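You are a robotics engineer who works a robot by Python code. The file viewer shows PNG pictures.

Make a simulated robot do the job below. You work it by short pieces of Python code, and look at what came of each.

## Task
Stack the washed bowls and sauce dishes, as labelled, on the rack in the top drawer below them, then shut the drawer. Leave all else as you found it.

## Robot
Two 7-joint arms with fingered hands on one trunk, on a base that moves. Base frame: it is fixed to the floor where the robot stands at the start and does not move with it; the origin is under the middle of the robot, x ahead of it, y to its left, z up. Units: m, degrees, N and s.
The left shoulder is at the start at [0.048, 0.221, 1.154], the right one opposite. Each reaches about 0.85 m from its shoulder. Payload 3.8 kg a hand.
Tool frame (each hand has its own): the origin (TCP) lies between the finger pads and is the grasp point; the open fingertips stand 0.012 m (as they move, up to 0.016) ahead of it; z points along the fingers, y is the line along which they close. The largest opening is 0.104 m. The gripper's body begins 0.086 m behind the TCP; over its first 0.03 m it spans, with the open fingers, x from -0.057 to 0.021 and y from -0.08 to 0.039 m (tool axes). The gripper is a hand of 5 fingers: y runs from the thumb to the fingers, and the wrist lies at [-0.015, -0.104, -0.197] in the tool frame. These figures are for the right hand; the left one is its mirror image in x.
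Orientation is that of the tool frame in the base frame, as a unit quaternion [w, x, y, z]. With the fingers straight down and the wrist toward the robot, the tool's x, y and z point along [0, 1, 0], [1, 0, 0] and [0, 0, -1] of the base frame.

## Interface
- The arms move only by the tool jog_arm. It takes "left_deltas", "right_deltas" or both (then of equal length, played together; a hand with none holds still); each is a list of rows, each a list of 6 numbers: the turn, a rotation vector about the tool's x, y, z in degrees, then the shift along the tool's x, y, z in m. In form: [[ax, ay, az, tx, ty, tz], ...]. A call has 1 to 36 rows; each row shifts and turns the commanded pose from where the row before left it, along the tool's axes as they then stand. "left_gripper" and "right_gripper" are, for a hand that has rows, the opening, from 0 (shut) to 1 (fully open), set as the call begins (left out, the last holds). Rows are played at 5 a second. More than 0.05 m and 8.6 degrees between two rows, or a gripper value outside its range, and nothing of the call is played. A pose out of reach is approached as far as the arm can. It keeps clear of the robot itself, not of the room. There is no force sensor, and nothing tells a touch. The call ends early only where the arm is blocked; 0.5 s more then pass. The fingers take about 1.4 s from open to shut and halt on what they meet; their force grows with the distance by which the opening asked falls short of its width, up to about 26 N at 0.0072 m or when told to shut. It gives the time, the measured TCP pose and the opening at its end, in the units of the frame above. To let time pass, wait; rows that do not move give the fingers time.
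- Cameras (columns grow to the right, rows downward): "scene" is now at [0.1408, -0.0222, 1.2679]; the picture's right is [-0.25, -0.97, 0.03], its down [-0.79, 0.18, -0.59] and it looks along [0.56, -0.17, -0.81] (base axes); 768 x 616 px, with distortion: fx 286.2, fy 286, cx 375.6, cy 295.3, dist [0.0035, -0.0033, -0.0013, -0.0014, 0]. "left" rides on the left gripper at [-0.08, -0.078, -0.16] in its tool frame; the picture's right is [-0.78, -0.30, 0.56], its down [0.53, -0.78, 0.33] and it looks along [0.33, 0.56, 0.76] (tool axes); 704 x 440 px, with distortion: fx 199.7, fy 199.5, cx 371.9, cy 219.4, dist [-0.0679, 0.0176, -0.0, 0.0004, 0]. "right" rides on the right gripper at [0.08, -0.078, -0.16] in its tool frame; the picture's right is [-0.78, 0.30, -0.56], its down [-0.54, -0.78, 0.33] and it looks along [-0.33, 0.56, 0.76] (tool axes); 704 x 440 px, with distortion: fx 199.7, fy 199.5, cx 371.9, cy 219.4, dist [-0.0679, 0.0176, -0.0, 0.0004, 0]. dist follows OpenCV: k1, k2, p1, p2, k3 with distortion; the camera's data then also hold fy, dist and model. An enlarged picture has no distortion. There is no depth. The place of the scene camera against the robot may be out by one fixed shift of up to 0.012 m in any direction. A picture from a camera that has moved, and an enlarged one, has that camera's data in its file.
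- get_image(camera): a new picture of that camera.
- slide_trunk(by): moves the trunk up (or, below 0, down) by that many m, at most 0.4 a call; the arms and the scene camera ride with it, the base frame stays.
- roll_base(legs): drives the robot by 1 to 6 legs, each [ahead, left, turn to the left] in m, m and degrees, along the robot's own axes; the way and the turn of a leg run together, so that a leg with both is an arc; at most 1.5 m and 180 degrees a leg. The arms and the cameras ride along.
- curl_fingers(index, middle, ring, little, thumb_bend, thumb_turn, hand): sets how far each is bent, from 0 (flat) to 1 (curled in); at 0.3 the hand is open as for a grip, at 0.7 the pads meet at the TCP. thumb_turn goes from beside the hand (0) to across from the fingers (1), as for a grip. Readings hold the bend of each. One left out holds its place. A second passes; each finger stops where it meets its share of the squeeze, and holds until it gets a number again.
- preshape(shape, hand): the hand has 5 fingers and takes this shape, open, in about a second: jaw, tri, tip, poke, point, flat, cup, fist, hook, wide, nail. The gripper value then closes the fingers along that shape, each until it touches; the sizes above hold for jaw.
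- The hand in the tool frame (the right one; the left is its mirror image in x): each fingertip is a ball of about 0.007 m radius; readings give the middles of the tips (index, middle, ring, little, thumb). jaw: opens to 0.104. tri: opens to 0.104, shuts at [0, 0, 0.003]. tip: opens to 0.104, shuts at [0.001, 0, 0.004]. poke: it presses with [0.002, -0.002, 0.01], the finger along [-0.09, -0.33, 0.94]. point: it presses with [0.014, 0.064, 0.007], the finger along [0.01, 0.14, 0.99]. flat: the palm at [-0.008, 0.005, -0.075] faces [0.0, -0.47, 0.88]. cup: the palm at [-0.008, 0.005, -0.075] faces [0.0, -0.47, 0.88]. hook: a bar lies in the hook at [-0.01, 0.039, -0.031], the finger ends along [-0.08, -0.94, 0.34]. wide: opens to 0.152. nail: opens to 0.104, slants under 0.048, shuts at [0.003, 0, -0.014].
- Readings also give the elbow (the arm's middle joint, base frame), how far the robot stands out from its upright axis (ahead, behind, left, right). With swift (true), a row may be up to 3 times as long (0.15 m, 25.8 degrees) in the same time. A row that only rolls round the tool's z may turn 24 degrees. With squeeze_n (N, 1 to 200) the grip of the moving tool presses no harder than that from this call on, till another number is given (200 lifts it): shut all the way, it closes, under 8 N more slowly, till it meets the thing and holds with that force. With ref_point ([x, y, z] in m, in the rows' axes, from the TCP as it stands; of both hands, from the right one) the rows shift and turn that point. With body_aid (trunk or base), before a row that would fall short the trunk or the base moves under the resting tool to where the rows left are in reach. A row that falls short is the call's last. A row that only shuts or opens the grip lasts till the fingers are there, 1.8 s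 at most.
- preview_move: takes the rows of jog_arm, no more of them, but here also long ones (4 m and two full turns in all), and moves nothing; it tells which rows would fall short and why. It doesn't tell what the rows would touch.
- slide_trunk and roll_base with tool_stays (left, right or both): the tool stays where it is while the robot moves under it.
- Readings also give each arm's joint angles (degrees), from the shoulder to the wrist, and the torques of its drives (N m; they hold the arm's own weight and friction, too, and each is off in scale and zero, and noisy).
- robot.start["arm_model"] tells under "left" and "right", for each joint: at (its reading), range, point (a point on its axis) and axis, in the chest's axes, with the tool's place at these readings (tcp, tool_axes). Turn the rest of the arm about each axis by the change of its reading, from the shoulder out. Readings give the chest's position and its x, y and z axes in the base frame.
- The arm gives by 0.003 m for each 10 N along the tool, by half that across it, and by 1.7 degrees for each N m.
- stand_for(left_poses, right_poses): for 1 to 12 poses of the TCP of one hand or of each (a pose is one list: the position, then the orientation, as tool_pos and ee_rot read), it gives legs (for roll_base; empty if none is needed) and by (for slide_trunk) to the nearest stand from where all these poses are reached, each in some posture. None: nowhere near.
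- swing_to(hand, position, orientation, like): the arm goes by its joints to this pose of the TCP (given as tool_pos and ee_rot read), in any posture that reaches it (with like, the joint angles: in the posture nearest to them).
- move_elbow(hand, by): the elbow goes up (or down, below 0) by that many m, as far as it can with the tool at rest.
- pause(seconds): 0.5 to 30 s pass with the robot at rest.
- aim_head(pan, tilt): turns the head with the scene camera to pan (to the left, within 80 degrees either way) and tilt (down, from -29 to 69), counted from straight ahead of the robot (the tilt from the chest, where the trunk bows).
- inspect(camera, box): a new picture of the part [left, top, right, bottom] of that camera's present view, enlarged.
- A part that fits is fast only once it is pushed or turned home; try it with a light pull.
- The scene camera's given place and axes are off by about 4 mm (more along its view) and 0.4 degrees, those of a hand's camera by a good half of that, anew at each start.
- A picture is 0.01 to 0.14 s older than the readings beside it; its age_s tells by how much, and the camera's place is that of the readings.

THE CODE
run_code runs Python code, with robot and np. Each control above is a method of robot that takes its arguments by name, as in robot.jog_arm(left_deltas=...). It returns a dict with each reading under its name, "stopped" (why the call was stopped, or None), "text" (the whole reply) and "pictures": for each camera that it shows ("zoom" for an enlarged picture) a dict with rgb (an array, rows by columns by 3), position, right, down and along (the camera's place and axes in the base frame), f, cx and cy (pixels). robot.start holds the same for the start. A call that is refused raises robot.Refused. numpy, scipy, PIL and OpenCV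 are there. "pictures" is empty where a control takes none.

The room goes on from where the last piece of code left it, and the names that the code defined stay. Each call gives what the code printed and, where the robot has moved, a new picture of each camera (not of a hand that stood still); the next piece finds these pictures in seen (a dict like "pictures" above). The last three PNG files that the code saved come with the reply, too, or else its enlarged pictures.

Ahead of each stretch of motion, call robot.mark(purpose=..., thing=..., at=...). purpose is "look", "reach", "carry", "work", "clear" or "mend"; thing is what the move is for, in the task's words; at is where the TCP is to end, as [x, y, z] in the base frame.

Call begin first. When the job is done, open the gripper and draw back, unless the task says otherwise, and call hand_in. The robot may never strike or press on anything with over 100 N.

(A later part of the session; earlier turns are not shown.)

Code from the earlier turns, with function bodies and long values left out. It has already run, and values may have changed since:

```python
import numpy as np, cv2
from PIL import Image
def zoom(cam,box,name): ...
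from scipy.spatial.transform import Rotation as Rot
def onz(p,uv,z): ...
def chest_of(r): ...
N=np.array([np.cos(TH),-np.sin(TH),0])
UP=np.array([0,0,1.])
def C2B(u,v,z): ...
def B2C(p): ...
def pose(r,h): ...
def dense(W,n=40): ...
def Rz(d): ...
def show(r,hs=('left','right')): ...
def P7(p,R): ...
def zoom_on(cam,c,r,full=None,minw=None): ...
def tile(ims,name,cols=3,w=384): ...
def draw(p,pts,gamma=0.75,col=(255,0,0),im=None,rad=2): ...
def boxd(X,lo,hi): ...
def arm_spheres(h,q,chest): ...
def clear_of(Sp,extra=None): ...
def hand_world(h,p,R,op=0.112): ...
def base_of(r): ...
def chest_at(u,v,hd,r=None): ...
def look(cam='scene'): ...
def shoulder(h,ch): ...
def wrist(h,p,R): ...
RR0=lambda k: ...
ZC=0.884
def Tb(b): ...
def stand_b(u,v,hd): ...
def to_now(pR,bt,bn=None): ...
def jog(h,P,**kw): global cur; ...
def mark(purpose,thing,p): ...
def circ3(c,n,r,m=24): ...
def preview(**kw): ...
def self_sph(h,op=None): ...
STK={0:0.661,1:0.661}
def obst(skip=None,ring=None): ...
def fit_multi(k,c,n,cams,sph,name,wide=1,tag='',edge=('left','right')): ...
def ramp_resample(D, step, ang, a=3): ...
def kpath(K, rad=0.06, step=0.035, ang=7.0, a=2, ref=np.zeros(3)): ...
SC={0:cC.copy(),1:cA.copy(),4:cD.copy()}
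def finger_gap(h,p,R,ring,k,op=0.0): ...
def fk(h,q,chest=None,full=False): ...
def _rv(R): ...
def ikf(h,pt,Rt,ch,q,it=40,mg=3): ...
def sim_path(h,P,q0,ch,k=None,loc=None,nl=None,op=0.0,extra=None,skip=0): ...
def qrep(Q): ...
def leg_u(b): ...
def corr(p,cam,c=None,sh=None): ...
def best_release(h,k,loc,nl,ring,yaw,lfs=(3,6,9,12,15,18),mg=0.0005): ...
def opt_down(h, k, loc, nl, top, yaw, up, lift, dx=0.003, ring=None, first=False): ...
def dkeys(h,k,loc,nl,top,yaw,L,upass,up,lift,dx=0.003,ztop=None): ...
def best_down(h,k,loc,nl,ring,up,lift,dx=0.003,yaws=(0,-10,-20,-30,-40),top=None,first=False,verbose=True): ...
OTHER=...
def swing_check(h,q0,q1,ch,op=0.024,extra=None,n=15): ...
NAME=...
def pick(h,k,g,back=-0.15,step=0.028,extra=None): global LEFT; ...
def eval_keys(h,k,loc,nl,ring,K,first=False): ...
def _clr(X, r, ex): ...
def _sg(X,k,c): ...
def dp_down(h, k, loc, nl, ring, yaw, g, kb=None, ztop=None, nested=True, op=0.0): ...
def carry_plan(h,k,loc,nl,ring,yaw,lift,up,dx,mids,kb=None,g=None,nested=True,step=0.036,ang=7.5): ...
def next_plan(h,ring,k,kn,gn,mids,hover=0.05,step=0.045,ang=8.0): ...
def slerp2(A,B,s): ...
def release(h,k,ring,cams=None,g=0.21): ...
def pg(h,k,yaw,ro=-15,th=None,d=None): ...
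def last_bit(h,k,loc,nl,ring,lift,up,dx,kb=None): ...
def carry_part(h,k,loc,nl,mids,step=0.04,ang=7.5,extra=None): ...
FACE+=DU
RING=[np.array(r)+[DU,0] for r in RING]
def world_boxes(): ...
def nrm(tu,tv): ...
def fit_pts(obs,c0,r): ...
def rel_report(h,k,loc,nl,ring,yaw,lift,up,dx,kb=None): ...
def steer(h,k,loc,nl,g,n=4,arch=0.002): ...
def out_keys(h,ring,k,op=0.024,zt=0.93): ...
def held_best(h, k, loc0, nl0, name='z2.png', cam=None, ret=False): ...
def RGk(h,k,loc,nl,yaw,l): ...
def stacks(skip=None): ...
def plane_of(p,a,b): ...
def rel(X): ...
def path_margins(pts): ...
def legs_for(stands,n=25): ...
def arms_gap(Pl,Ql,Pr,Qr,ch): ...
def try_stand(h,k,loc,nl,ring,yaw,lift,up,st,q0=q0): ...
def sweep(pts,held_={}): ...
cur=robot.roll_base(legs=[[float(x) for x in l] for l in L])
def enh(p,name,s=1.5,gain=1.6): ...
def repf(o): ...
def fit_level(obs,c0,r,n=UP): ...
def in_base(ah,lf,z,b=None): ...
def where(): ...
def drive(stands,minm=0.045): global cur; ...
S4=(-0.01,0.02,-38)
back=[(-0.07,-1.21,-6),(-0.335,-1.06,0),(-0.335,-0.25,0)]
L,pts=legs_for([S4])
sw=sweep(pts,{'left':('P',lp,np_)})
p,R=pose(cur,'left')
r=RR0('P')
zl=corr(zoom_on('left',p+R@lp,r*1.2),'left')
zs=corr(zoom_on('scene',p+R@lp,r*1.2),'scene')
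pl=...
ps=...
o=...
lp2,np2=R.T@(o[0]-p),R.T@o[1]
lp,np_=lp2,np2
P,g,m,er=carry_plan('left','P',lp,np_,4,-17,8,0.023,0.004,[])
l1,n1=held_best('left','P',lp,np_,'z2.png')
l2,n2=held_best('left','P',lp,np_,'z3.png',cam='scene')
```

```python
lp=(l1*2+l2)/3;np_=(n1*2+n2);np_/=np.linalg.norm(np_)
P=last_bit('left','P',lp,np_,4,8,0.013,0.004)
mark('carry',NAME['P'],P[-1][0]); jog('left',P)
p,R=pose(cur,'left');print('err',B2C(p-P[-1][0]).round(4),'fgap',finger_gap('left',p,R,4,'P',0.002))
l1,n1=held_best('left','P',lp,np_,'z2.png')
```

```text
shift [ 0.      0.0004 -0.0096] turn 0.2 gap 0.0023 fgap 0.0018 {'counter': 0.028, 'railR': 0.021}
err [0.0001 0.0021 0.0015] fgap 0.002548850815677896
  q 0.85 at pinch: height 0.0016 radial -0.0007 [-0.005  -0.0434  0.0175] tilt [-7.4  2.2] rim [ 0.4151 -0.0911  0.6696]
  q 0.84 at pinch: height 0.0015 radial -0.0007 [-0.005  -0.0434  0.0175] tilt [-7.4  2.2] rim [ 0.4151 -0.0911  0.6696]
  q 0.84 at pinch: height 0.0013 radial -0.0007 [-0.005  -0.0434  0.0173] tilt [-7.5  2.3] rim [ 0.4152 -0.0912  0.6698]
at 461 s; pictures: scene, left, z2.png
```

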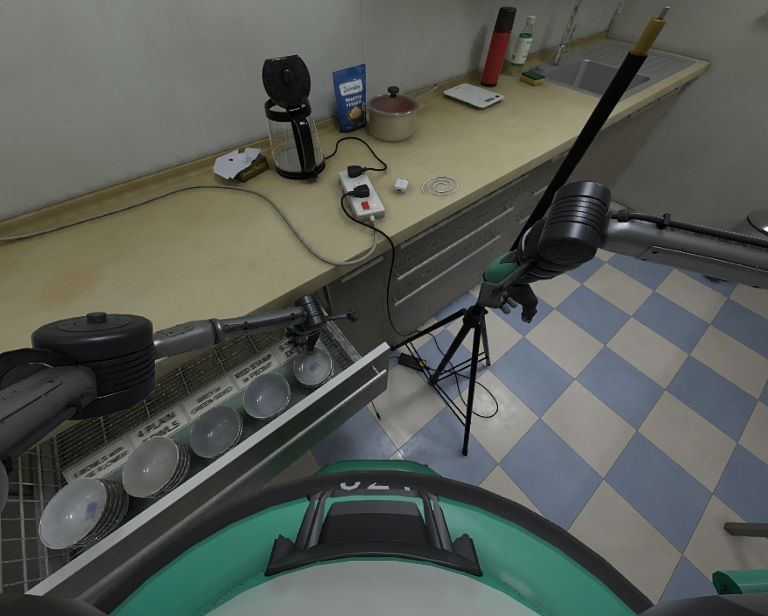

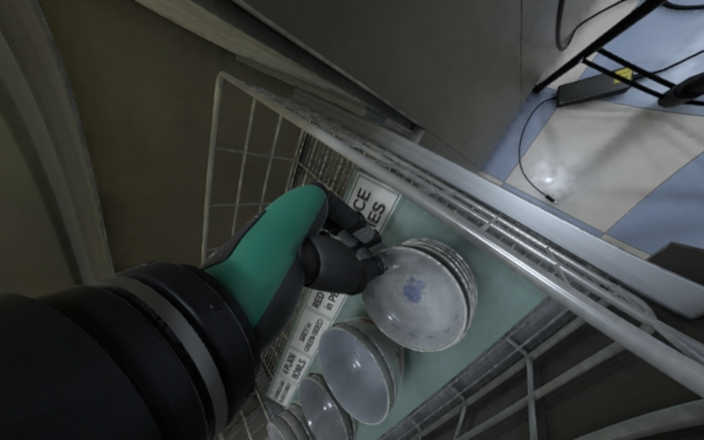

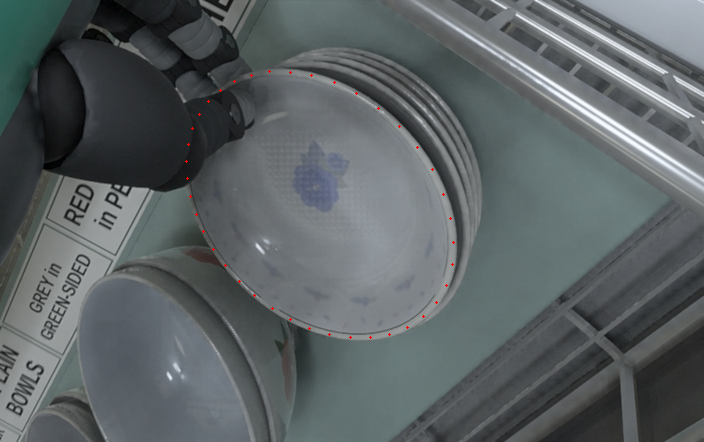

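```python
SC4_old=SC[4].copy();SC[4]=SC[4]+UP*0.008
c,n=release('left','P',4)
```

```text
open 0.0228
   left rim [ 0.4127 -0.0914  0.6648] foot [ 0.4127 -0.0915  0.6377] tilt [0.1 0.2] q 0.9
   scene rim [ 0.4119 -0.0926  0.6652] foot [ 0.4119 -0.0929  0.6381] tilt [0.  0.7] q 0.66
P P rim [ 0.4123 -0.092   0.665 ] foot [ 0.4123 -0.0922  0.6379] tilt [0.1 0.4]
at 463 s; pictures: scene, left, z1.png
```

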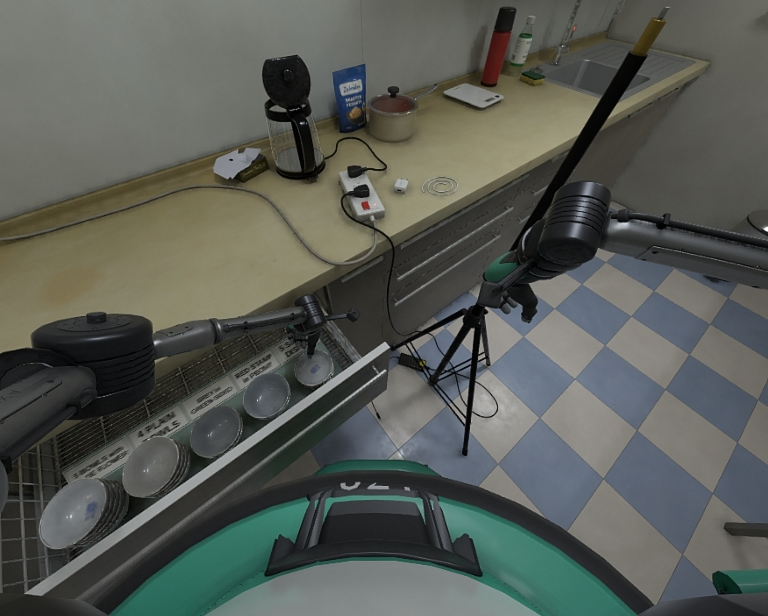

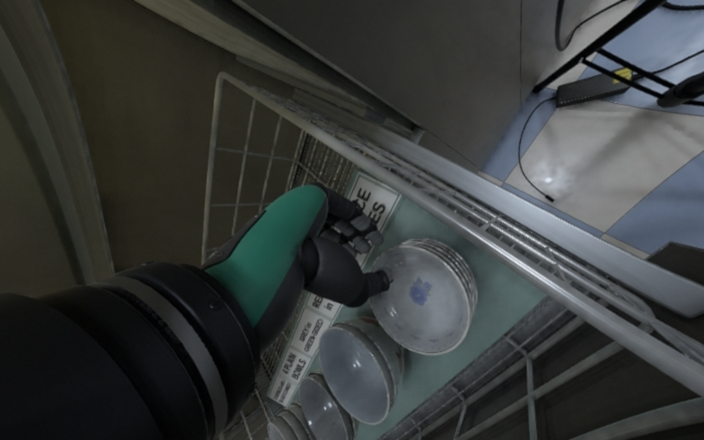

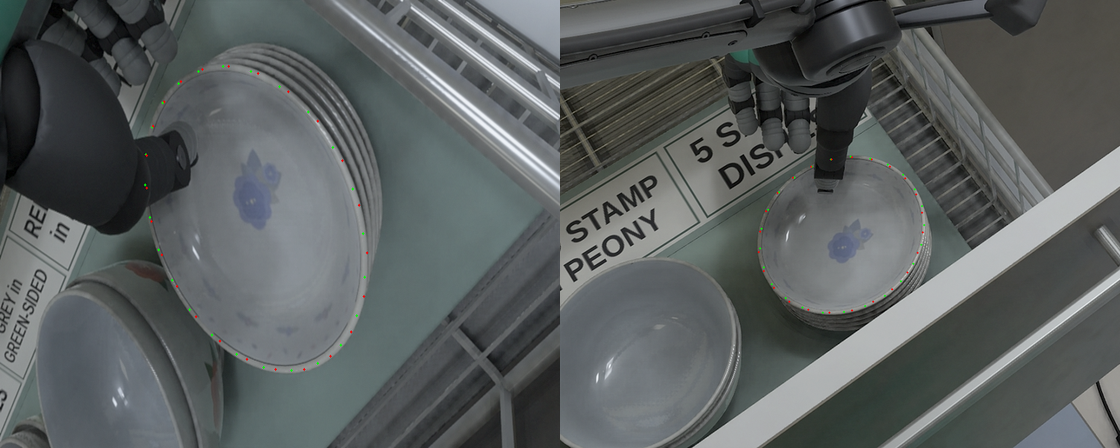

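```python
SC[4]=c.copy();STK[4]=0.666
def Rpush(pitch,yaw,roll):
    e=Rz(yaw)@N;a=np.radians(pitch)
    z=np.cos(a)*e-np.sin(a)*UP;y=np.sin(a)*e+np.cos(a)*UP;R=np.c_[np.cross(y,z),y,z]
    ax=R@np.array([0,0.104,0.197]);ax/=np.linalg.norm(ax)
    return Rot.from_rotvec(ax*np.radians(roll)).as_matrix()@R
def front(R,op=0.0):
    Sx=hand_world('right',np.zeros(3),R,op);u=Sx[:,:3]@N+Sx[:,3];i=u.argmax();return u[i],i
def trunk_gap(S,st):
    b=stand_b(*st);X=(S[:,:3]-np.r_[b[:2],0])@Rz(b[2])
    return float((boxd(X,[-0.15,-0.17,0],[0.125,0.17,1.0])-S[:,3]).min())
FC=0.535
res=[]
for bu in(-0.02,-0.05,-0.08):
  for lat in(0.24,0.28,0.32):
    for pitch,yaw,roll in((50,10,0),(50,20,0),(45,15,20),(45,15,-20),(55,20,20),(40,15,0)):
        st=(bu,0.12+lat,0);ch=chest_at(*st);R=Rpush(pitch,yaw,roll);f,i=front(R)
        z=0.70
        p0=C2B(FACE-f-0.03,0.12,z);p1=C2B(FC-f+0.003,0.12,z);pc=C2B(FACE-f,0.12,z)
        bar=clear_of(hand_world('right',pc,R,0.0))['bar']
        d1=np.linalg.norm(wrist('right',p1,R)-shoulder('right',ch))
        tg=trunk_gap(hand_world('right',p0,R,0.0),st)
        if d1<0.60 and tg>0.035: print(bu,lat,(pitch,yaw,roll),'front %.3f #%d bar %.3f d1 %.3f trunk %.3f'%(f,i,bar,d1,tg))
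```

```text
at 463 s; pictures: none, as the robot has not moved
```

```python
def cand(bu,lat,pitch,yaw,roll,z=0.70,dz=0.0,v=0.14):
    st=(bu,v+lat,0);ch=chest_at(*st);ch=(ch[0]+UP*dz,ch[1]);R=Rpush(pitch,yaw,roll);f,i=front(R)
    p0=C2B(FACE-f-0.03,v,z);p1=C2B(FC-f+0.003,v,z);pc=C2B(FACE-f,v,z)
    bar=clear_of(hand_world('right',pc,R,0.0))['bar']
    d0=np.linalg.norm(wrist('right',p0,R)-shoulder('right',ch));d1=np.linalg.norm(wrist('right',p1,R)-shoulder('right',ch))
    tg=trunk_gap(hand_world('right',p0,R,0.0),st)
    print(bu,lat,(pitch,yaw,roll),z,dz,'front %.3f #%d bar %.3f d0 %.3f d1 %.3f trunk %.3f'%(f,i,bar,d0,d1,tg))
for a in((-0.02,0.28,50,10,0),(-0.02,0.28,50,10,-30),(-0.02,0.28,50,10,30),(-0.02,0.24,55,0,0),(0.0,0.28,55,10,30)): cand(*a)
for a in((-0.15,0.22,50,0,0),(-0.15,0.22,55,10,0),(-0.13,0.22,45,10,0),(-0.13,0.2,50,10,10)): cand(*a,dz=-0.12)
print(B2C(shoulder('right',chest_at(0,0,0))).round(3))
```

```text
-0.02 0.28 (50, 10, 0) 0.7 0.0 front 0.023 #13 bar 0.015 d0 0.512 d1 0.600 trunk 0.034
-0.02 0.28 (50, 10, -30) 0.7 0.0 front 0.024 #26 bar 0.009 d0 0.505 d1 0.595 trunk 0.045
-0.02 0.28 (50, 10, 30) 0.7 0.0 front 0.022 #13 bar 0.020 d0 0.519 d1 0.604 trunk 0.044
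-0.02 0.24 (55, 0, 0) 0.7 0.0 front 0.025 #13 bar 0.016 d0 0.483 d1 0.576 trunk -0.037
0.0 0.28 (55, 10, 30) 0.7 0.0 front 0.025 #13 bar 0.015 d0 0.501 d1 0.581 trunk 0.043
-0.15 0.22 (50, 0, 0) 0.7 -0.12 front 0.021 #13 bar 0.020 d0 0.404 d1 0.581 trunk 0.042
-0.15 0.22 (55, 10, 0) 0.7 -0.12 front 0.027 #13 bar 0.010 d0 0.393 d1 0.578 trunk 0.035
-0.13 0.22 (45, 10, 0) 0.7 -0.12 front 0.021 #16 bar 0.021 d0 0.418 d1 0.580 trunk 0.008
-0.13 0.2 (50, 10, 10) 0.7 -0.12 front 0.023 #13 bar 0.019 d0 0.402 d1 0.570 trunk 0.017
[ 0.021 -0.219  1.284]
at 463 s; pictures: none, as the robot has not moved
```

```python
def frontL(R,op=0.0):
    Sx=hand_world('left',np.zeros(3),R,op);u=Sx[:,:3]@N+Sx[:,3];i=u.argmax();return u[i],i
S5=(-0.16,-0.06,0);VP=0.175;ZP=0.695
RP=Rpush(48,-5,0);f,i=frontL(RP);print('front',f,i)
pre=(C2B(0.185,VP,0.925),RP)            # at stand S5, before the trunk sinks
pre_now=to_now(pre,stand_b(*S5));print(B2C(pre_now[0]).round(3))
ch=chest_of(cur)
K=out_keys('left',4,'P',zt=0.90)
print([B2C(p).round(3).tolist() for p,R in K])
A=kpath(K[-2:]+[((K[-1][0]+pre_now[0])/2+UP*0.035,slerp2(K[-1][1],pre_now[1],0.5)),pre_now],step=0.006,ang=1.2,a=0,rad=0.04)
Pl=ramp_resample(K[:-2]+A,0.045,8,3)
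Ql,bb,er=sim_path('left',Pl,cur['left_joint angles'],ch,op=0.024,extra={**obst(None,4),**OTHER})
print(len(Pl)-1,qrep(Ql),er,{a:x for a,x in bb.items() if x<0.06},Ql[-1].round())
print([round(finger_gap('left',*x,4,'P',0.024),4) for x in dense(Pl[:4],2)])
print([round(np.linalg.norm(wrist('left',*x)-shoulder('left',ch)),3) for x in Pl])
print('elbow',B2C(fk('left',Ql[-1],ch,True)[2][3]).round(3))
print('trunk gap',[round(trunk_gap(np.r_[hand_world('left',*x,0.024),arm_spheres('left',q,ch)[8:]],where()),3) for x,q in zip(Pl[-4:],Ql[::2][-4:])])
print(preview(left=Pl))
ch5=chest_at(*S5);ch5=(ch5[0]-UP*0.12,ch5[1])
Pp=kpath([(pre[0]-UP*0.12,RP),(C2B(0.19,VP,ZP),RP),(C2B(FC-f+0.003,VP,ZP),RP)],step=0.02,a=3,rad=0.04)
q=Ql[-1];Qs=[]
for x in dense(Pp,2): q,e=ikf('left',*x,ch5,q,it=8,mg=1);Qs.append(q)
print(qrep(np.array(Qs)),Qs[-1].round(),e,np.linalg.norm(wrist('left',*Pp[-1])-shoulder('left',ch5)))
print('trunk',min(trunk_gap(np.r_[hand_world('left',*x,0.0),arm_spheres('left',q,ch5)[8:]],S5) for x,q in zip(dense(Pp,2),Qs)))
print(clear_of(hand_world('left',C2B(FACE-f,VP,ZP),RP,0.0)))
L,pts=legs_for([S5]);print(np.round(L,3),path_margins(pts))
```

```text
front 0.021448514433617137 16
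[ 0.407 -0.006  0.925]
[[0.46, -0.106, 0.673], [0.464, -0.107, 0.683], [0.456, -0.108, 0.693], [0.447, -0.108, 0.703], [0.437, -0.108, 0.713], [0.427, -0.108, 0.723], [0.417, -0.108, 0.753], [0.408, -0.108, 0.783], [0.404, -0.108, 0.813], [0.403, -0.108, 0.843], [0.406, -0.108, 0.873], [0.413, -0.108, 0.903]]
17 q4 58..140 q6 -93..-59 q1 45..65 q2 22..79 q7 73..125 0.00018924564860187457 {'h.face': 0.027, 'h.counter': 0.021, 'h.railR': 0.023, 'a.face': 0.054, 'a.counter': 0.032} [  45.   80. -112.  132.  -64.  -69.  125.]
[0.0075, 0.0095, 0.0129, 0.0125, 0.0147, 0.0234, 0.0362]
[np.float64(0.571), np.float64(0.565), np.float64(0.549), np.float64(0.52), np.float64(0.486), np.float64(0.456), np.float64(0.432), np.float64(0.418), np.float64(0.381), np.float64(0.345), np.float64(0.312), np.float64(0.285), np.float64(0.269), np.float64(0.267), np.float64(0.277), np.float64(0.291), np.float64(0.302), np.float64(0.309)]
elbow [0.354 0.379 1.218]
trunk gap [0.053, 0.034, 0.021, 0.016]
True
q4 43..131 q6 -72..-35 q1 40..55 q2 26..79 q7 125..158 [  56.   27. -104.   44.  -63.  -36.  158.] 4.613653685072936e-05 0.5976724947380726
trunk 0.016000179223991294
{'face': 0.0, 'bar': 0.022, 'counter': 0.252, 'railR': 0.333, 'railL': 0.29, 'railF': 0.0}
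[[-0.118 -0.128 37.944]] {'footA': 0.102, 'footB': 0.539, 'loop': 0.36, 'loop2': 0.403, 'plug': 0.169, 't1leg': 0.859, 't1leg2': 1.06, 't2leg': 0.383, 'bar': np.float64(0.065)}
at 463 s; pictures: scene
```

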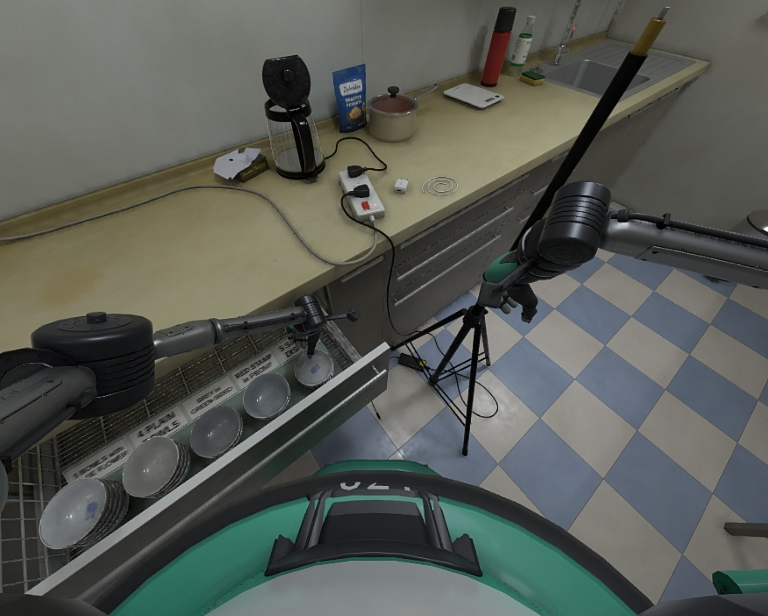

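```python
def sim_right(S5,VP,ZP,pitch,yaw,roll,dzt=-0.12,u0=0.185,verbose=True):
    RP=Rpush(pitch,yaw,roll);f,i=front(RP)
    pre=(C2B(u0,VP,ZP-dzt),RP);pre_now=to_now(pre,stand_b(*S5));ch=chest_of(cur)
    p,R=pose(cur,'right')
    mid=(p*0.4+pre_now[0]*0.6+Rz(base_of(cur)[2])@np.array([0.025,0,0]),slerp2(R,pre_now[1],0.5))
    Pr=kpath([(p,R),mid,pre_now],step=0.04,ang=7.5,a=3,rad=0.08)
    Q,bb,er=sim_path('right',Pr,cur['right_joint angles'],ch,op=0.024,extra=OTHER)
    dmin=min(np.linalg.norm(wrist('right',*x)-shoulder('right',ch)) for x in Pr)
    ch5=chest_at(*S5);ch5=(ch5[0]+UP*dzt,ch5[1])
    Pp=kpath([(pre[0]+UP*dzt,RP),(C2B(FC-f+0.003,VP,ZP),RP)],step=0.02,a=3)
    q=Q[-1];Qs=[]
    for x in dense(Pp,2): q,e=ikf('right',*x,ch5,q,it=8,mg=1);Qs.append(q)
    tg=min(trunk_gap(np.r_[hand_world('right',*x,0.0),arm_spheres('right',q,ch5)[8:]],S5) for x,q in zip(dense(Pp,2),Qs))
    cl=clear_of(hand_world('right',C2B(FACE-f,VP,ZP),RP,0.0))
    print((pitch,yaw,roll),len(Pr)-1,'rows',Q[-1].round(),'->',Qs[-1].round(),'dmin %.3f dend %.3f trunk %.3f bar %.3f front %.3f #%d'%(dmin,np.linalg.norm(wrist('right',*Pp[-1])-shoulder('right',ch5)),tg,cl['bar'],f,i),{a:x for a,x in bb.items() if x<0.1})
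    return Pr,RP,f
for a in((48,5,0),(48,15,0),(48,15,-20),(48,15,20),(45,20,-35),(45,20,35),(42,15,-20)):
    sim_right((-0.15,0.38,0),0.14,0.695,*a)
```

```text
(48, 5, 0) 13 rows [ 24.  66. -98. 109. -73. -70. 135.] -> [ 50.  31. -90.  48. -71. -32. 154.] dmin 0.295 dend 0.590 trunk 0.006 bar 0.022 front 0.021 #16 {'h.pole': 0.095}
(48, 15, 0) 13 rows [ 24.  70. -97. 107. -84. -61. 143.] -> [  56.   36. -104.   47.  -80.  -33.  169.] dmin 0.297 dend 0.599 trunk 0.017 bar 0.017 front 0.024 #26 {'h.pole': 0.095}
(48, 15, -20) 12 rows [ 26.  70. -99. 108. -85. -59. 124.] -> [ 54.  32. -97.  44. -98. -31. 163.] dmin 0.295 dend 0.597 trunk 0.018 bar 0.014 front 0.024 #26 {'h.pole': 0.095}
(48, 15, 20) 14 rows [ 22.  69. -95. 106. -82. -62. 161.] -> [ 39.  40. -72.  51. -83. -24. 171.] dmin 0.300 dend 0.601 trunk 0.026 bar 0.024 front 0.024 #13 {'h.pole': 0.094}
(45, 20, -35) 13 rows [  28.   70. -101.  105.  -95.  -57.  116.] -> [  55.   29. -103.   37. -111.  -37.  165.] dmin 0.292 dend 0.607 trunk 0.045 bar 0.016 front 0.024 #29 {'h.pole': 0.095}
(45, 20, 35) 15 rows [ -7.  72. -63. 106. -86. -56. 171.] -> [ 17.  47. -47.  60. -82. -17. 171.] dmin 0.303 dend 0.614 trunk 0.049 bar 0.027 front 0.025 #13 {'h.pole': 0.093}
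(42, 15, -20) 13 rows [  25.   67. -101.  103.  -91.  -66.  127.] -> [  52.   27.  -99.   36. -100.  -40.  168.] dmin 0.292 dend 0.609 trunk 0.018 bar 0.020 front 0.022 #29 {'h.pole': 0.095}
at 463 s; pictures: none, as the robot has not moved
```

```python
def sim_right2(S5,VP,ZP,pitch,yaw,roll,q0,dzt=-0.12,u0=0.19):
    RP=Rpush(pitch,yaw,roll);f,i=front(RP)
    pre=(C2B(u0,VP,ZP-dzt),RP);pre_now=to_now(pre,stand_b(*S5));ch=chest_of(cur)
    q1,e1=ikf('right',*pre_now,ch,q0,it=100)
    ch5=chest_at(*S5);ch5=(ch5[0]+UP*dzt,ch5[1])
    Pp=kpath([(pre[0]+UP*dzt,RP),(C2B(FC-f+0.003,VP,ZP),RP)],step=0.02,a=3)
    q=q1;Qs=[]
    for x in dense(Pp,2): q,e=ikf('right',*x,ch5,q,it=8,mg=1);Qs.append(q)
    tg=min(trunk_gap(np.r_[hand_world('right',*x,0.0),arm_spheres('right',q,ch5)[8:]],S5) for x,q in zip(dense(Pp,2),Qs))
    cl=clear_of(hand_world('right',C2B(FACE-f,VP,ZP),RP,0.0))
    el=B2C(fk('right',q1,ch5,True)[2][3])-np.array([S5[0],S5[1],0])
    print((pitch,yaw,roll),'e %.4f'%e1,q1.round(),'->',Qs[len(Qs)//2].round(),Qs[-1].round(),'dend %.3f trunk %.3f bar %.3f'%(np.linalg.norm(wrist('right',*Pp[-1])-shoulder('right',ch5)),tg,cl['bar']),'elbow',el.round(2))
    return q1,pre_now,RP,f
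for S5 in((-0.15,0.42,0),(-0.17,0.40,0)):
  for a in((48,0,0),(48,5,0),(45,0,0),(48,0,20)):
    for q0 in([0,20,-30,100,60,60,20],[20,50,-70,105,90,60,-20]):
        sim_right2(S5,0.14,0.70,*a,q0)
```

```text
(48, 0, 0) e 0.0000 [-41.  37. -11. 109.  73.  29. -43.] -> [-11.  25. -10.  90.  83.  11. -58.] [ 29.  24. -35.  49.  71.  15. -31.] dend 0.589 trunk 0.026 bar 0.023 elbow [-0.12 -0.39  0.97]
(48, 0, 0) e 0.0000 [  3.  69. -74. 109. 105.  65. -44.] -> [ 20.  56. -67.  90. 113.  45. -48.] [ 41.  32. -68.  49. 101.  27. -33.] dend 0.589 trunk 0.026 bar 0.023 elbow [ 0.03 -0.48  1.03]
(48, 5, 0) e 0.0000 [-41.  43. -12. 108.  69.  30. -36.] -> [ -9.  33. -16.  89.  74.  12. -42.] [ 33.  28. -46.  47.  62.  17. -13.] dend 0.592 trunk 0.031 bar 0.020 elbow [-0.1  -0.41  0.98]
(48, 5, 0) e 0.0000 [  5.  71. -75. 108. 100.  62. -40.] -> [ 21.  57. -68.  89. 107.  41. -42.] [ 43.  33. -72.  47.  90.  26. -19.] dend 0.592 trunk 0.031 bar 0.020 elbow [ 0.04 -0.48  1.04]
(45, 0, 0) e 0.0000 [-40.  38. -13. 107.  68.  34. -38.] -> [-10.  29. -15.  88.  74.  18. -46.] [ 30.  23. -37.  46.  64.  20. -22.] dend 0.594 trunk 0.023 bar 0.025 elbow [-0.11 -0.39  0.97]
(45, 0, 0) e 0.0000 [  3.  67. -74. 107. 101.  68. -42.] -> [ 19.  54. -68.  88. 109.  48. -44.] [ 41.  31. -70.  46.  96.  31. -27.] dend 0.594 trunk 0.023 bar 0.025 elbow [ 0.03 -0.48  1.02]
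(48, 0, 20) e 0.0000 [-40.  38. -13. 108.  79.  33. -27.] -> [-10.  28. -14.  89.  92.  17. -44.] [ 29.  22. -33.  48.  76.  16. -18.] dend 0.592 trunk 0.037 bar 0.023 elbow [-0.11 -0.4   0.97]
(48, 0, 20) e 0.0001 [  1.  68. -72. 108. 106.  67. -25.] -> [ 18.  55. -65.  89. 116.  46. -31.] [ 40.  31. -67.  47. 105.  28. -18.] dend 0.592 trunk 0.037 bar 0.023 elbow [ 0.03 -0.48  1.03]
(48, 0, 0) e 0.0000 [-37.  31. -11. 108.  73.  25. -48.] -> [ -8.  18.  -8.  88.  84.   8. -66.] [ 34.  20. -39.  41.  69.  17. -28.] dend 0.601 trunk 0.038 bar 0.023 elbow [-0.11 -0.37  0.95]
(48, 0, 0) e 0.0001 [  5.  65. -73. 108. 107.  63. -48.] -> [ 22.  51. -67.  88. 115.  44. -52.] [ 44.  26. -70.  41.  99.  26. -31.] dend 0.601 trunk 0.038 bar 0.023 elbow [ 0.04 -0.47  1.02]
(48, 5, 0) e 0.0000 [-37.  37. -12. 107.  69.  25. -41.] -> [ -6.  27. -15.  87.  74.   9. -47.] [ 38.  24. -50.  39.  61.  18. -11.] dend 0.604 trunk 0.035 bar 0.020 elbow [-0.1  -0.39  0.96]
(48, 5, 0) e 0.0001 [  7.  67. -74. 107. 103.  60. -44.] -> [ 23.  53. -68.  87. 109.  40. -45.] [ 46.  27. -75.  39.  88.  25. -16.] dend 0.604 trunk 0.035 bar 0.020 elbow [ 0.04 -0.48  1.03]
(45, 0, 0) e 0.0000 [-36.  33. -13. 106.  69.  30. -43.] -> [ -6.  24. -15.  86.  74.  15. -50.] [ 36.  19. -41.  37.  62.  22. -19.] dend 0.607 trunk 0.035 bar 0.025 elbow [-0.11 -0.37  0.95]
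(45, 0, 0) e 0.0001 [  5.  64. -73. 106. 103.  66. -46.] -> [ 22.  50. -67.  86. 110.  46. -47.] [ 44.  24. -72.  37.  94.  30. -23.] dend 0.607 trunk 0.035 bar 0.025 elbow [ 0.04 -0.47  1.01]
(48, 0, 20) e 0.0000 [-36.  34. -13. 107.  80.  30. -33.] -> [ -7.  23. -14.  87.  94.  15. -51.] [ 35.  18. -37.  39.  73.  18. -13.] dend 0.604 trunk 0.049 bar 0.023 elbow [-0.11 -0.37  0.95]
(48, 0, 20) e 0.0000 [  3.  64. -70. 107. 108.  65. -30.] -> [ 20.  50. -65.  87. 117.  45. -34.] [ 43.  25. -68.  39. 102.  27. -14.] dend 0.604 trunk 0.049 bar 0.023 elbow [ 0.03 -0.47  1.01]
at 463 s; pictures: none, as the robot has not moved
```

```python
S5=(-0.155,0.42,0);VP=0.145;ZP=0.70
ch=chest_of(cur)
for q0 in([0,20,-30,100,60,60,20],[0,45,-50,105,85,60,-20],[20,50,-70,105,90,60,-20]):
    q1,pre_now,RP,f=sim_right2(S5,VP,ZP,48,0,15,q0)
    swing_check('right',cur['right_joint angles'],q1,ch,extra=OTHER,n=15)
    best=9;tg=9
    for s in np.linspace(0,1,21):
        q=np.array(cur['right_joint angles'])*(1-s)+q1*s;p,R=fk('right',q,ch);S=np.r_[hand_world('right',p,R,0.024),arm_spheres('right',q,ch)[8:]]
        best=min(best,clear_of(S,OTHER)['pole']);tg=min(tg,trunk_gap(S,where()))
    print('   pole',best,'trunk',round(tg,3))
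Pr,_,_=sim_right(S5,VP,ZP,48,0,0)
Pr,_,_=sim_right(S5,VP,ZP,48,0,-15)
```

```text
(48, 0, 15) e 0.0000 [-40.  37. -12. 108.  78.  32. -33.] -> [-10.  26. -13.  89.  91.  15. -50.] [ 30.  22. -34.  46.  74.  16. -20.] dend 0.594 trunk 0.036 bar 0.022 elbow [-0.11 -0.39  0.97]
[[0.14, -0.39, 0.99], [0.18, -0.32, 0.95], [0.22, -0.26, 0.93], [0.26, -0.22, 0.93], [0.28, -0.23, 0.93], [0.27, -0.27, 0.91], [0.21, -0.34, 0.87], [0.09, -0.41, 0.82]] {'h.face': 0.061}
   pole 0.095 trunk 0.036
(48, 0, 15) e 0.0000 [-18.  62. -48. 108. 100.  57. -33.] -> [  5.  48. -45.  89. 109.  37. -41.] [ 35.  27. -52.  46.  92.  23. -23.] dend 0.594 trunk 0.036 bar 0.022 elbow [-0.01 -0.47  1.01]
[[0.14, -0.39, 0.99], [0.17, -0.32, 0.94], [0.19, -0.27, 0.92], [0.22, -0.24, 0.91], [0.23, -0.25, 0.9], [0.23, -0.29, 0.88], [0.18, -0.35, 0.85], [0.09, -0.41, 0.82]] {'h.face': 0.06}
   pole 0.095 trunk 0.036
(48, 0, 15) e 0.0001 [  2.  67. -72. 108. 106.  66. -31.] -> [ 19.  54. -66.  89. 115.  46. -36.] [ 41.  30. -67.  46. 103.  28. -21.] dend 0.594 trunk 0.036 bar 0.022 elbow [ 0.03 -0.48  1.02]
[[0.14, -0.39, 0.99], [0.16, -0.32, 0.94], [0.19, -0.27, 0.91], [0.21, -0.24, 0.9], [0.23, -0.25, 0.9], [0.22, -0.29, 0.88], [0.18, -0.35, 0.85], [0.09, -0.41, 0.82]] {'h.face': 0.058}
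   pole 0.095 trunk 0.036
(48, 0, 0) 13 rows [  26.   69. -100.  109.  -70.  -73.  137.] -> [ 50.  32. -90.  47. -65. -34. 151.] dmin 0.296 dend 0.592 trunk 0.023 bar 0.023 front 0.021 #16 {'h.pole': 0.092}
(48, 0, -15) 12 rows [  27.   69. -101.  110.  -71.  -71.  123.] -> [ 51.  33. -91.  49. -67. -33. 139.] dmin 0.295 dend 0.590 trunk 0.018 bar 0.016 front 0.021 #16 {'h.pole': 0.093}
at 463 s; pictures: none, as the robot has not moved
```

```python
pic=look('scene')
def moved_pic(pic,st):
    Rn,tn=Tb(base_of(cur));Rt,tt=Tb(stand_b(*st));M=Rt@Rn.T;q=dict(pic)
    q['position']=M@(np.array(pic['position'])-tn)+tt
    for k in('right','down','along'): q[k]=M@np.array(pic[k])
    return q
old=moved_pic(pic,(0.061,0.297,-0.24))
for px in((195,403),(165,455),(150,480),(110,545),(205,470),(215,420)):
    print(px,B2C(np.ravel(onz(old,np.array([px],float),0.0))).round(2))
S5=(-0.155,0.38,0);VP=0.105;ZP=0.70
ch=chest_of(cur)
K=out_keys('left',4,'P')
pt=in_base(0.405,0.19,1.03)
A=kpath(K[-2:]+[(pt,K[-1][1])],step=0.006,ang=1.2,a=0,rad=0.05)
Pl=ramp_resample(K[:-2]+A,0.045,8,3)
Ql,bb,er=sim_path('left',Pl,cur['left_joint angles'],ch,op=0.024,extra={**obst(None,4),**OTHER})
print(len(Pl)-1,qrep(Ql),er,{a:x for a,x in bb.items() if x<0.03},Ql[-1].round())
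print([round(finger_gap('left',*x,4,'P',0.024),4) for x in dense(Pl[:4],2)],B2C(pt).round(3))
print(preview(left=Pl))
```

```text
(195, 403) [0.55 1.15 0.  ]
(165, 455) [0.34 1.2  0.  ]
(150, 480) [0.24 1.22 0.  ]
(110, 545) [0.04 1.28 0.  ]
(205, 470) [0.28 1.01 0.  ]
(215, 420) [0.48 1.03 0.  ]
12 q4 58..118 q6 -104..-59 q1 50..75 q2 22..49 q7 73..91 0.0001590946155874111 {'h.face': 0.028, 'h.counter': 0.02, 'h.railR': 0.023} [  75.   50.  -79.  119.   58. -105.   76.]
[0.0075, 0.0094, 0.0127, 0.0124, 0.0145, 0.0224, 0.0347] [ 0.427 -0.078  1.03 ]
True
at 463 s; pictures: scene
```

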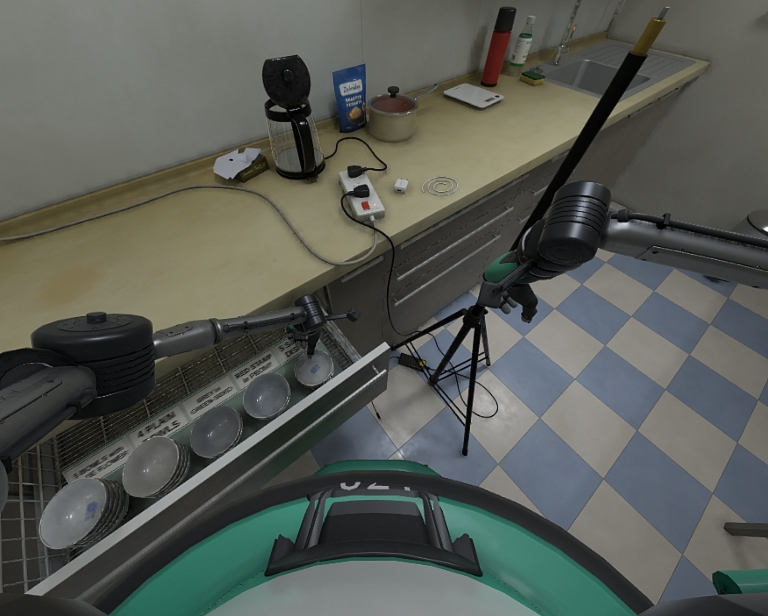

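```python
mark('clear',NAME['P'],Pl[-1][0]); jog('left',Pl); show(cur)
tops=dict(zip(range(5),'QLRMP'))
for i,k in tops.items():
    fit_multi(k,SC[i],UP,['scene'],self_sph('left'),'t%d.png'%i,1,'ring%d'%i);print('   ring',RING[i],'was',B2C(SC[i]).round(4))
z=zoom('scene',[20,320,380,580],'z1.png')
z=zoom('left',[300,140,560,440],'z2.png')
```

```text
t 465.3 stopped None base [-0.007, 0.0222, -44.6] chest [-0.0189, 0.0374, 1.285] [0.713, -0.7005, -0.029] trunk [-0.353, 0.103]
left uvz [ 0.4263 -0.0793  1.0304] [-0.197, 0.838, 0.507, 0.039] open 0.0234 q [75.7, 49.5, -79.1, 118.3, 58.0, -104.9, 75.5] tq [13.52, -0.09, 7.18, 0.48, -0.4, -0.33, -0.01] elbow [0.4538, 0.1678, 1.2315]
right uvz [ 0.1351 -0.3905  0.9895] [-0.07, 0.761, 0.591, -0.258] open 0.0224 q [70.0, 66.2, -81.7, 129.6, 54.8, -85.3, 28.5] tq [9.99, 2.33, 7.94, 1.57, -0.47, -0.09, -0.02] elbow [-0.2271, -0.4273, 1.2347]
   scene rim [0.4151 0.4179 0.7172] foot [0.4178 0.4171 0.6611] tilt [-2.8  0.9] q 0.92
ring0 Q rim [0.4151 0.4179 0.7172] foot [0.4178 0.4171 0.6611] tilt [-2.8  0.9]
   ring [0.4138 0.4216] was [0.4162 0.4207 0.7154]
   scene rim [0.4135 0.2881 0.7047] foot [0.4163 0.2836 0.6488] tilt [-2.9  4.6] q 0.92
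ring1 L rim [0.4135 0.2881 0.7047] foot [0.4163 0.2836 0.6488] tilt [-2.9  4.6]
   ring [0.4136 0.2934] was [0.4157 0.29   0.7003]
   scene rim [0.4123 0.166  0.675 ] foot [0.4118 0.1655 0.6188] tilt [0.5 0.5] q 0.86
ring2 R rim [0.4123 0.166  0.675 ] foot [0.4118 0.1655 0.6188] tilt [0.5 0.5]
   ring [0.4132 0.1653] was [0.4133 0.1675 0.6725]
   scene rim [0.415  0.0374 0.6812] foot [0.4169 0.0372 0.6202] tilt [-1.7  0.1] q 0.76
ring3 M rim [0.415  0.0374 0.6812] foot [0.4169 0.0372 0.6202] tilt [-1.7  0.1]
   ring [0.413  0.0371] was [0.4148 0.0375 0.6775]
   scene rim [ 0.4117 -0.0924  0.6657] foot [ 0.4117 -0.0926  0.6386] tilt [0.1 0.4] q 1.0
ring4 P rim [ 0.4117 -0.0924  0.6657] foot [ 0.4117 -0.0926  0.6386] tilt [0.1 0.4]
   ring [ 0.4124 -0.0909] was [ 0.4123 -0.092   0.665 ]
at 465 s; pictures: scene, left, t4.png, z1.png, z2.png
```

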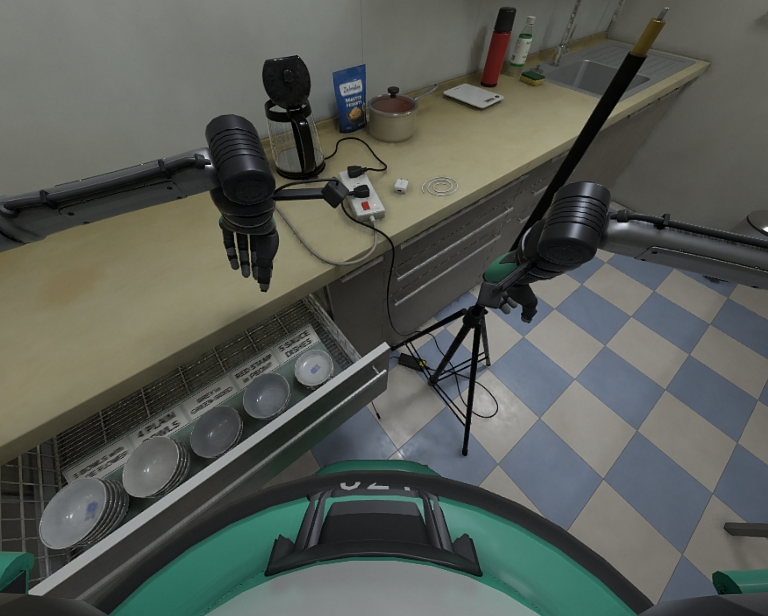

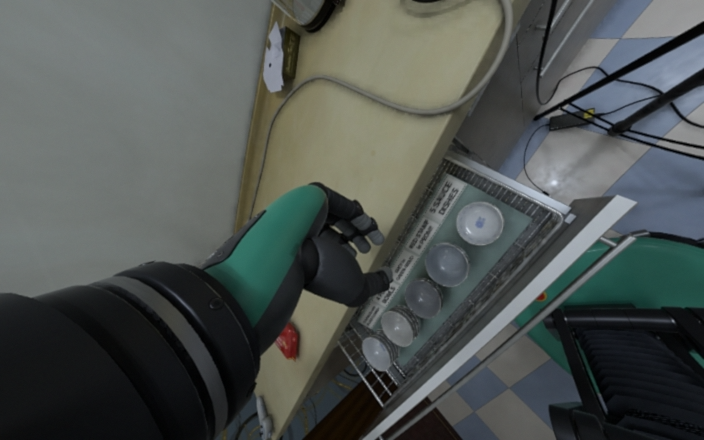

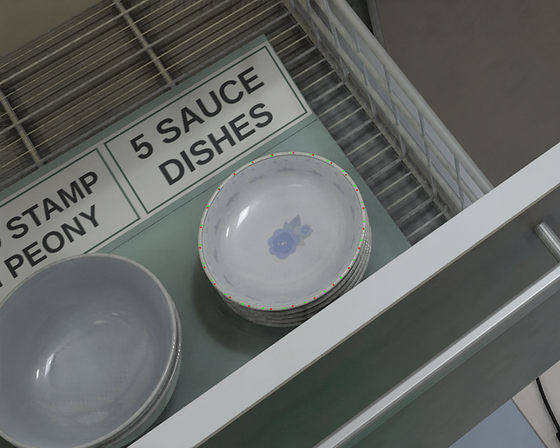

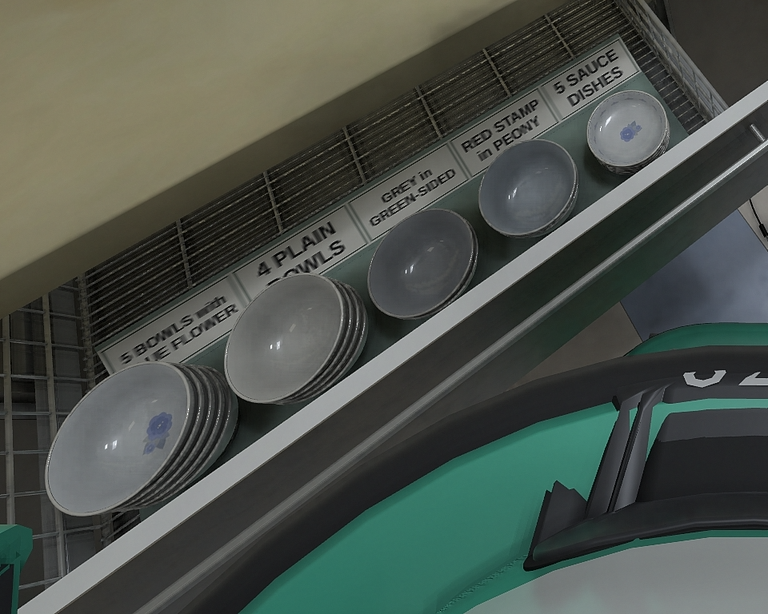

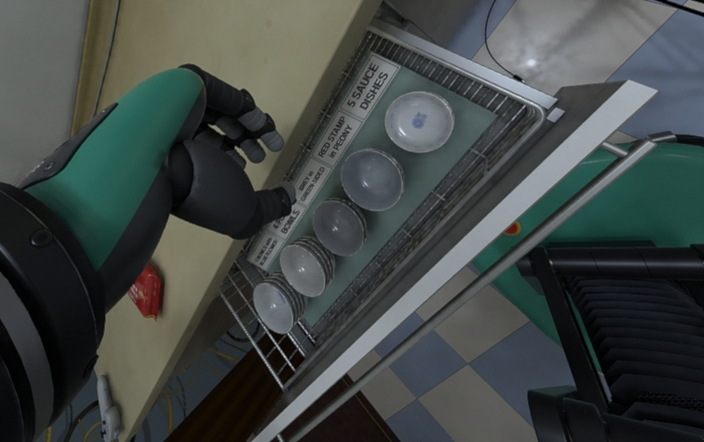

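```python
ch=chest_of(cur)
q1,pre_now,RP,f=sim_right2(S5,VP,ZP,48,0,15,[0,45,-50,105,85,60,-20])
swing_check('right',cur['right_joint angles'],q1,ch,extra=OTHER,n=15)
m=9
for s in np.linspace(0,1,21):
    q=np.array(cur['right_joint angles'])*(1-s)+q1*s
    m=min(m,arms_gap([pose(cur,'left')],[np.array(cur['left_joint angles'])],[fk('right',q,ch)],[q],ch))
print('arms',m);assert m>0.08
pq=P7(*pre_now);print(np.round(pq,3))
mark('reach','top drawer',pre_now[0])
cur=robot.swing_to(hand='right',position=[float(x) for x in pq[:3]],orientation=[float(x) for x in pq[3:]],like=[float(x) for x in q1]);show(cur)
L,pts=legs_for([S5]);print(np.round(L,3).tolist(),path_margins(pts));print(sweep(pts),cur['stands out'])
```

```text
(48, 0, 15) e 0.0000 [-18.  62. -48. 108. 100.  57. -33.] -> [  5.  48. -45.  89. 109.  37. -41.] [ 35.  27. -52.  46.  92.  23. -22.] dend 0.594 trunk 0.036 bar 0.022 elbow [-0.01 -0.47  1.01]
[[0.14, -0.39, 0.99], [0.17, -0.32, 0.94], [0.19, -0.27, 0.92], [0.22, -0.24, 0.91], [0.23, -0.25, 0.9], [0.23, -0.29, 0.88], [0.18, -0.35, 0.85], [0.09, -0.41, 0.82]] {'h.face': 0.059}
arms 0.173
[ 0.046 -0.416  0.82   0.29   0.887  0.278  0.228]
t 469.0 stopped None base [-0.007, 0.0222, -44.6] chest [-0.0199, 0.0382, 1.2837] [0.713, -0.7006, -0.0289] trunk [-0.353, 0.103]
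left uvz [ 0.4263 -0.0794  1.0299] [-0.198, 0.838, 0.507, 0.039] open 0.0234 q [77.2, 49.6, -80.9, 118.2, 58.8, -104.1, 76.0] tq [13.48, 0.16, 7.57, 0.92, -0.47, -0.23, 0.03] elbow [0.4528, 0.1665, 1.2324]
right uvz [ 0.0929 -0.4069  0.821 ] [0.289, 0.887, 0.277, 0.228] open 0.0224 q [-18.1, 62.0, -47.2, 108.3, 100.2, 57.0, -33.5] tq [3.25, 6.92, 4.45, 4.77, -0.67, 0.57, -0.08] elbow [-0.3428, -0.303, 1.1276]
[[-0.259, 0.297, 37.944]] {'footA': 0.133, 'footB': 0.576, 'loop': 0.392, 'loop2': 0.443, 'plug': 0.169, 't1leg': 1.029, 't1leg2': 1.202, 't2leg': 0.636, 'bar': np.float64(0.065)}
{'right.face': 0.042, 'right.bar': 0.025, 'right.railR': 0.105, 'right.railF': 0.095} [0.474, 0.355, 0.49, 0.546]
at 469 s; pictures: scene, right
```

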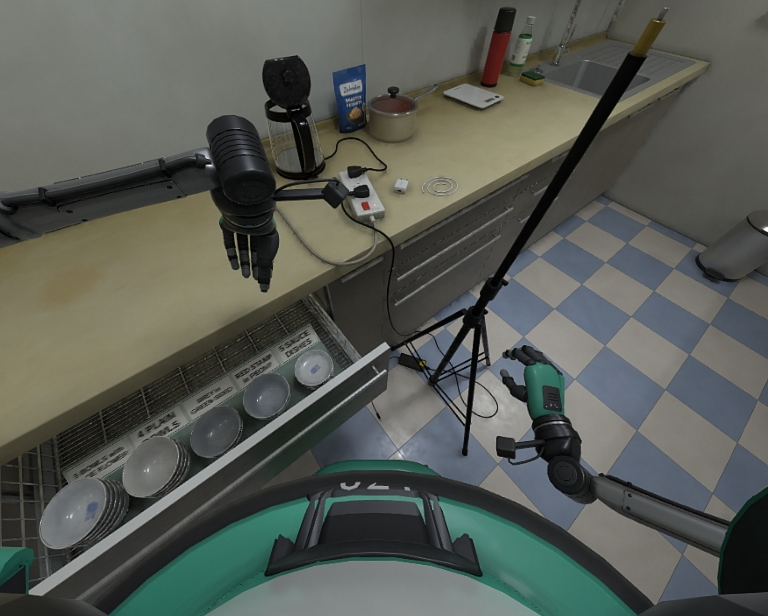

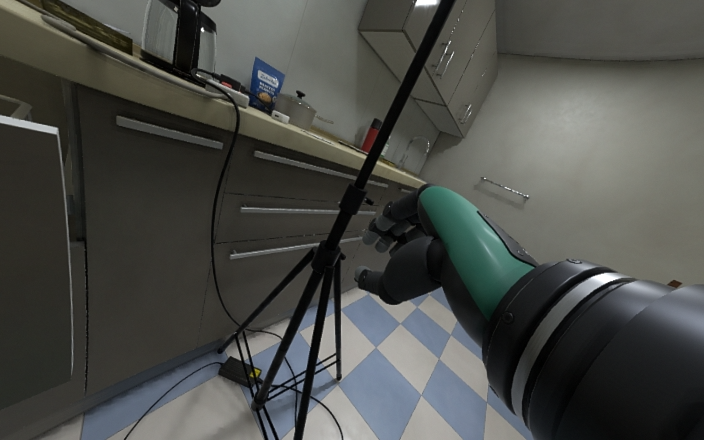

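```python
S5=(-0.16,0.38,0)
mark('reach','top drawer',C2B(0.19,VP,ZP))
drive([S5]);show(cur)
p,R=pose(cur,'right')
for dz in(0,0.03,0.06,0.09,0.12):
    print(dz,{a:x for a,x in clear_of(hand_world('right',p-UP*dz,R,0.024)).items() if x<0.1},{a:x for a,x in clear_of(hand_world('left',pose(cur,'left')[0]-UP*dz,pose(cur,'left')[1],0.024)).items() if x<0.15})
pic=look('scene');im=pic['rgb'].copy()
for u,z,col in((FACE,0.837,(255,0,0)),(FACE-0.022,0.80,(0,255,0)),(0.496,ZC,(0,0,255))):
    im=draw(pic,np.array([C2B(u,v,z) for v in np.linspace(-0.226,0.556,25)]),col=col,rad=1,im=im)
Image.fromarray(cv2.resize(im[200:520,200:700],None,fx=2,fy=2,interpolation=cv2.INTER_CUBIC)).save('z1.png')
```

```text
(-0.158, 0.376, -0.3) None 472.5
t 472.5 stopped None base [-0.1135, 0.3919, -7.0] chest [-0.1352, 0.3982, 1.2827] [0.9923, -0.1206, -0.0284] trunk [-0.355, 0.102]
left uvz [0.2451 0.5627 1.0294] [-0.198, 0.63, 0.75, -0.026] open 0.0234 q [77.2, 49.6, -80.9, 118.2, 58.8, -104.1, 76.0] tq [13.44, 0.46, 7.4, 0.9, -0.48, -0.18, 0.04] elbow [0.1582, 0.7888, 1.2358]
right uvz [0.1816 0.1002 0.8199] [0.199, 0.751, 0.549, 0.308] open 0.0224 q [-18.1, 62.1, -47.1, 108.4, 100.2, 56.9, -33.5] tq [2.81, 7.83, 4.5, 4.4, -0.7, 0.64, -0.07] elbow [-0.1862, -0.0697, 1.1318]
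0 {'face': 0.058, 'bar': 0.036} {}
0.03 {'face': 0.058, 'bar': 0.032, 'railF': 0.08} {'face': 0.142}
0.06 {'face': 0.058, 'bar': 0.034, 'railF': 0.064} {'face': 0.112, 'bar': 0.146}
0.09 {'face': 0.058, 'bar': 0.042, 'railF': 0.058} {'face': 0.082, 'bar': 0.117}
0.12 {'face': 0.058, 'bar': 0.06, 'railF': 0.058} {'face': 0.053, 'bar': 0.088}
at 472 s; pictures: scene, right, left, z1.png
```

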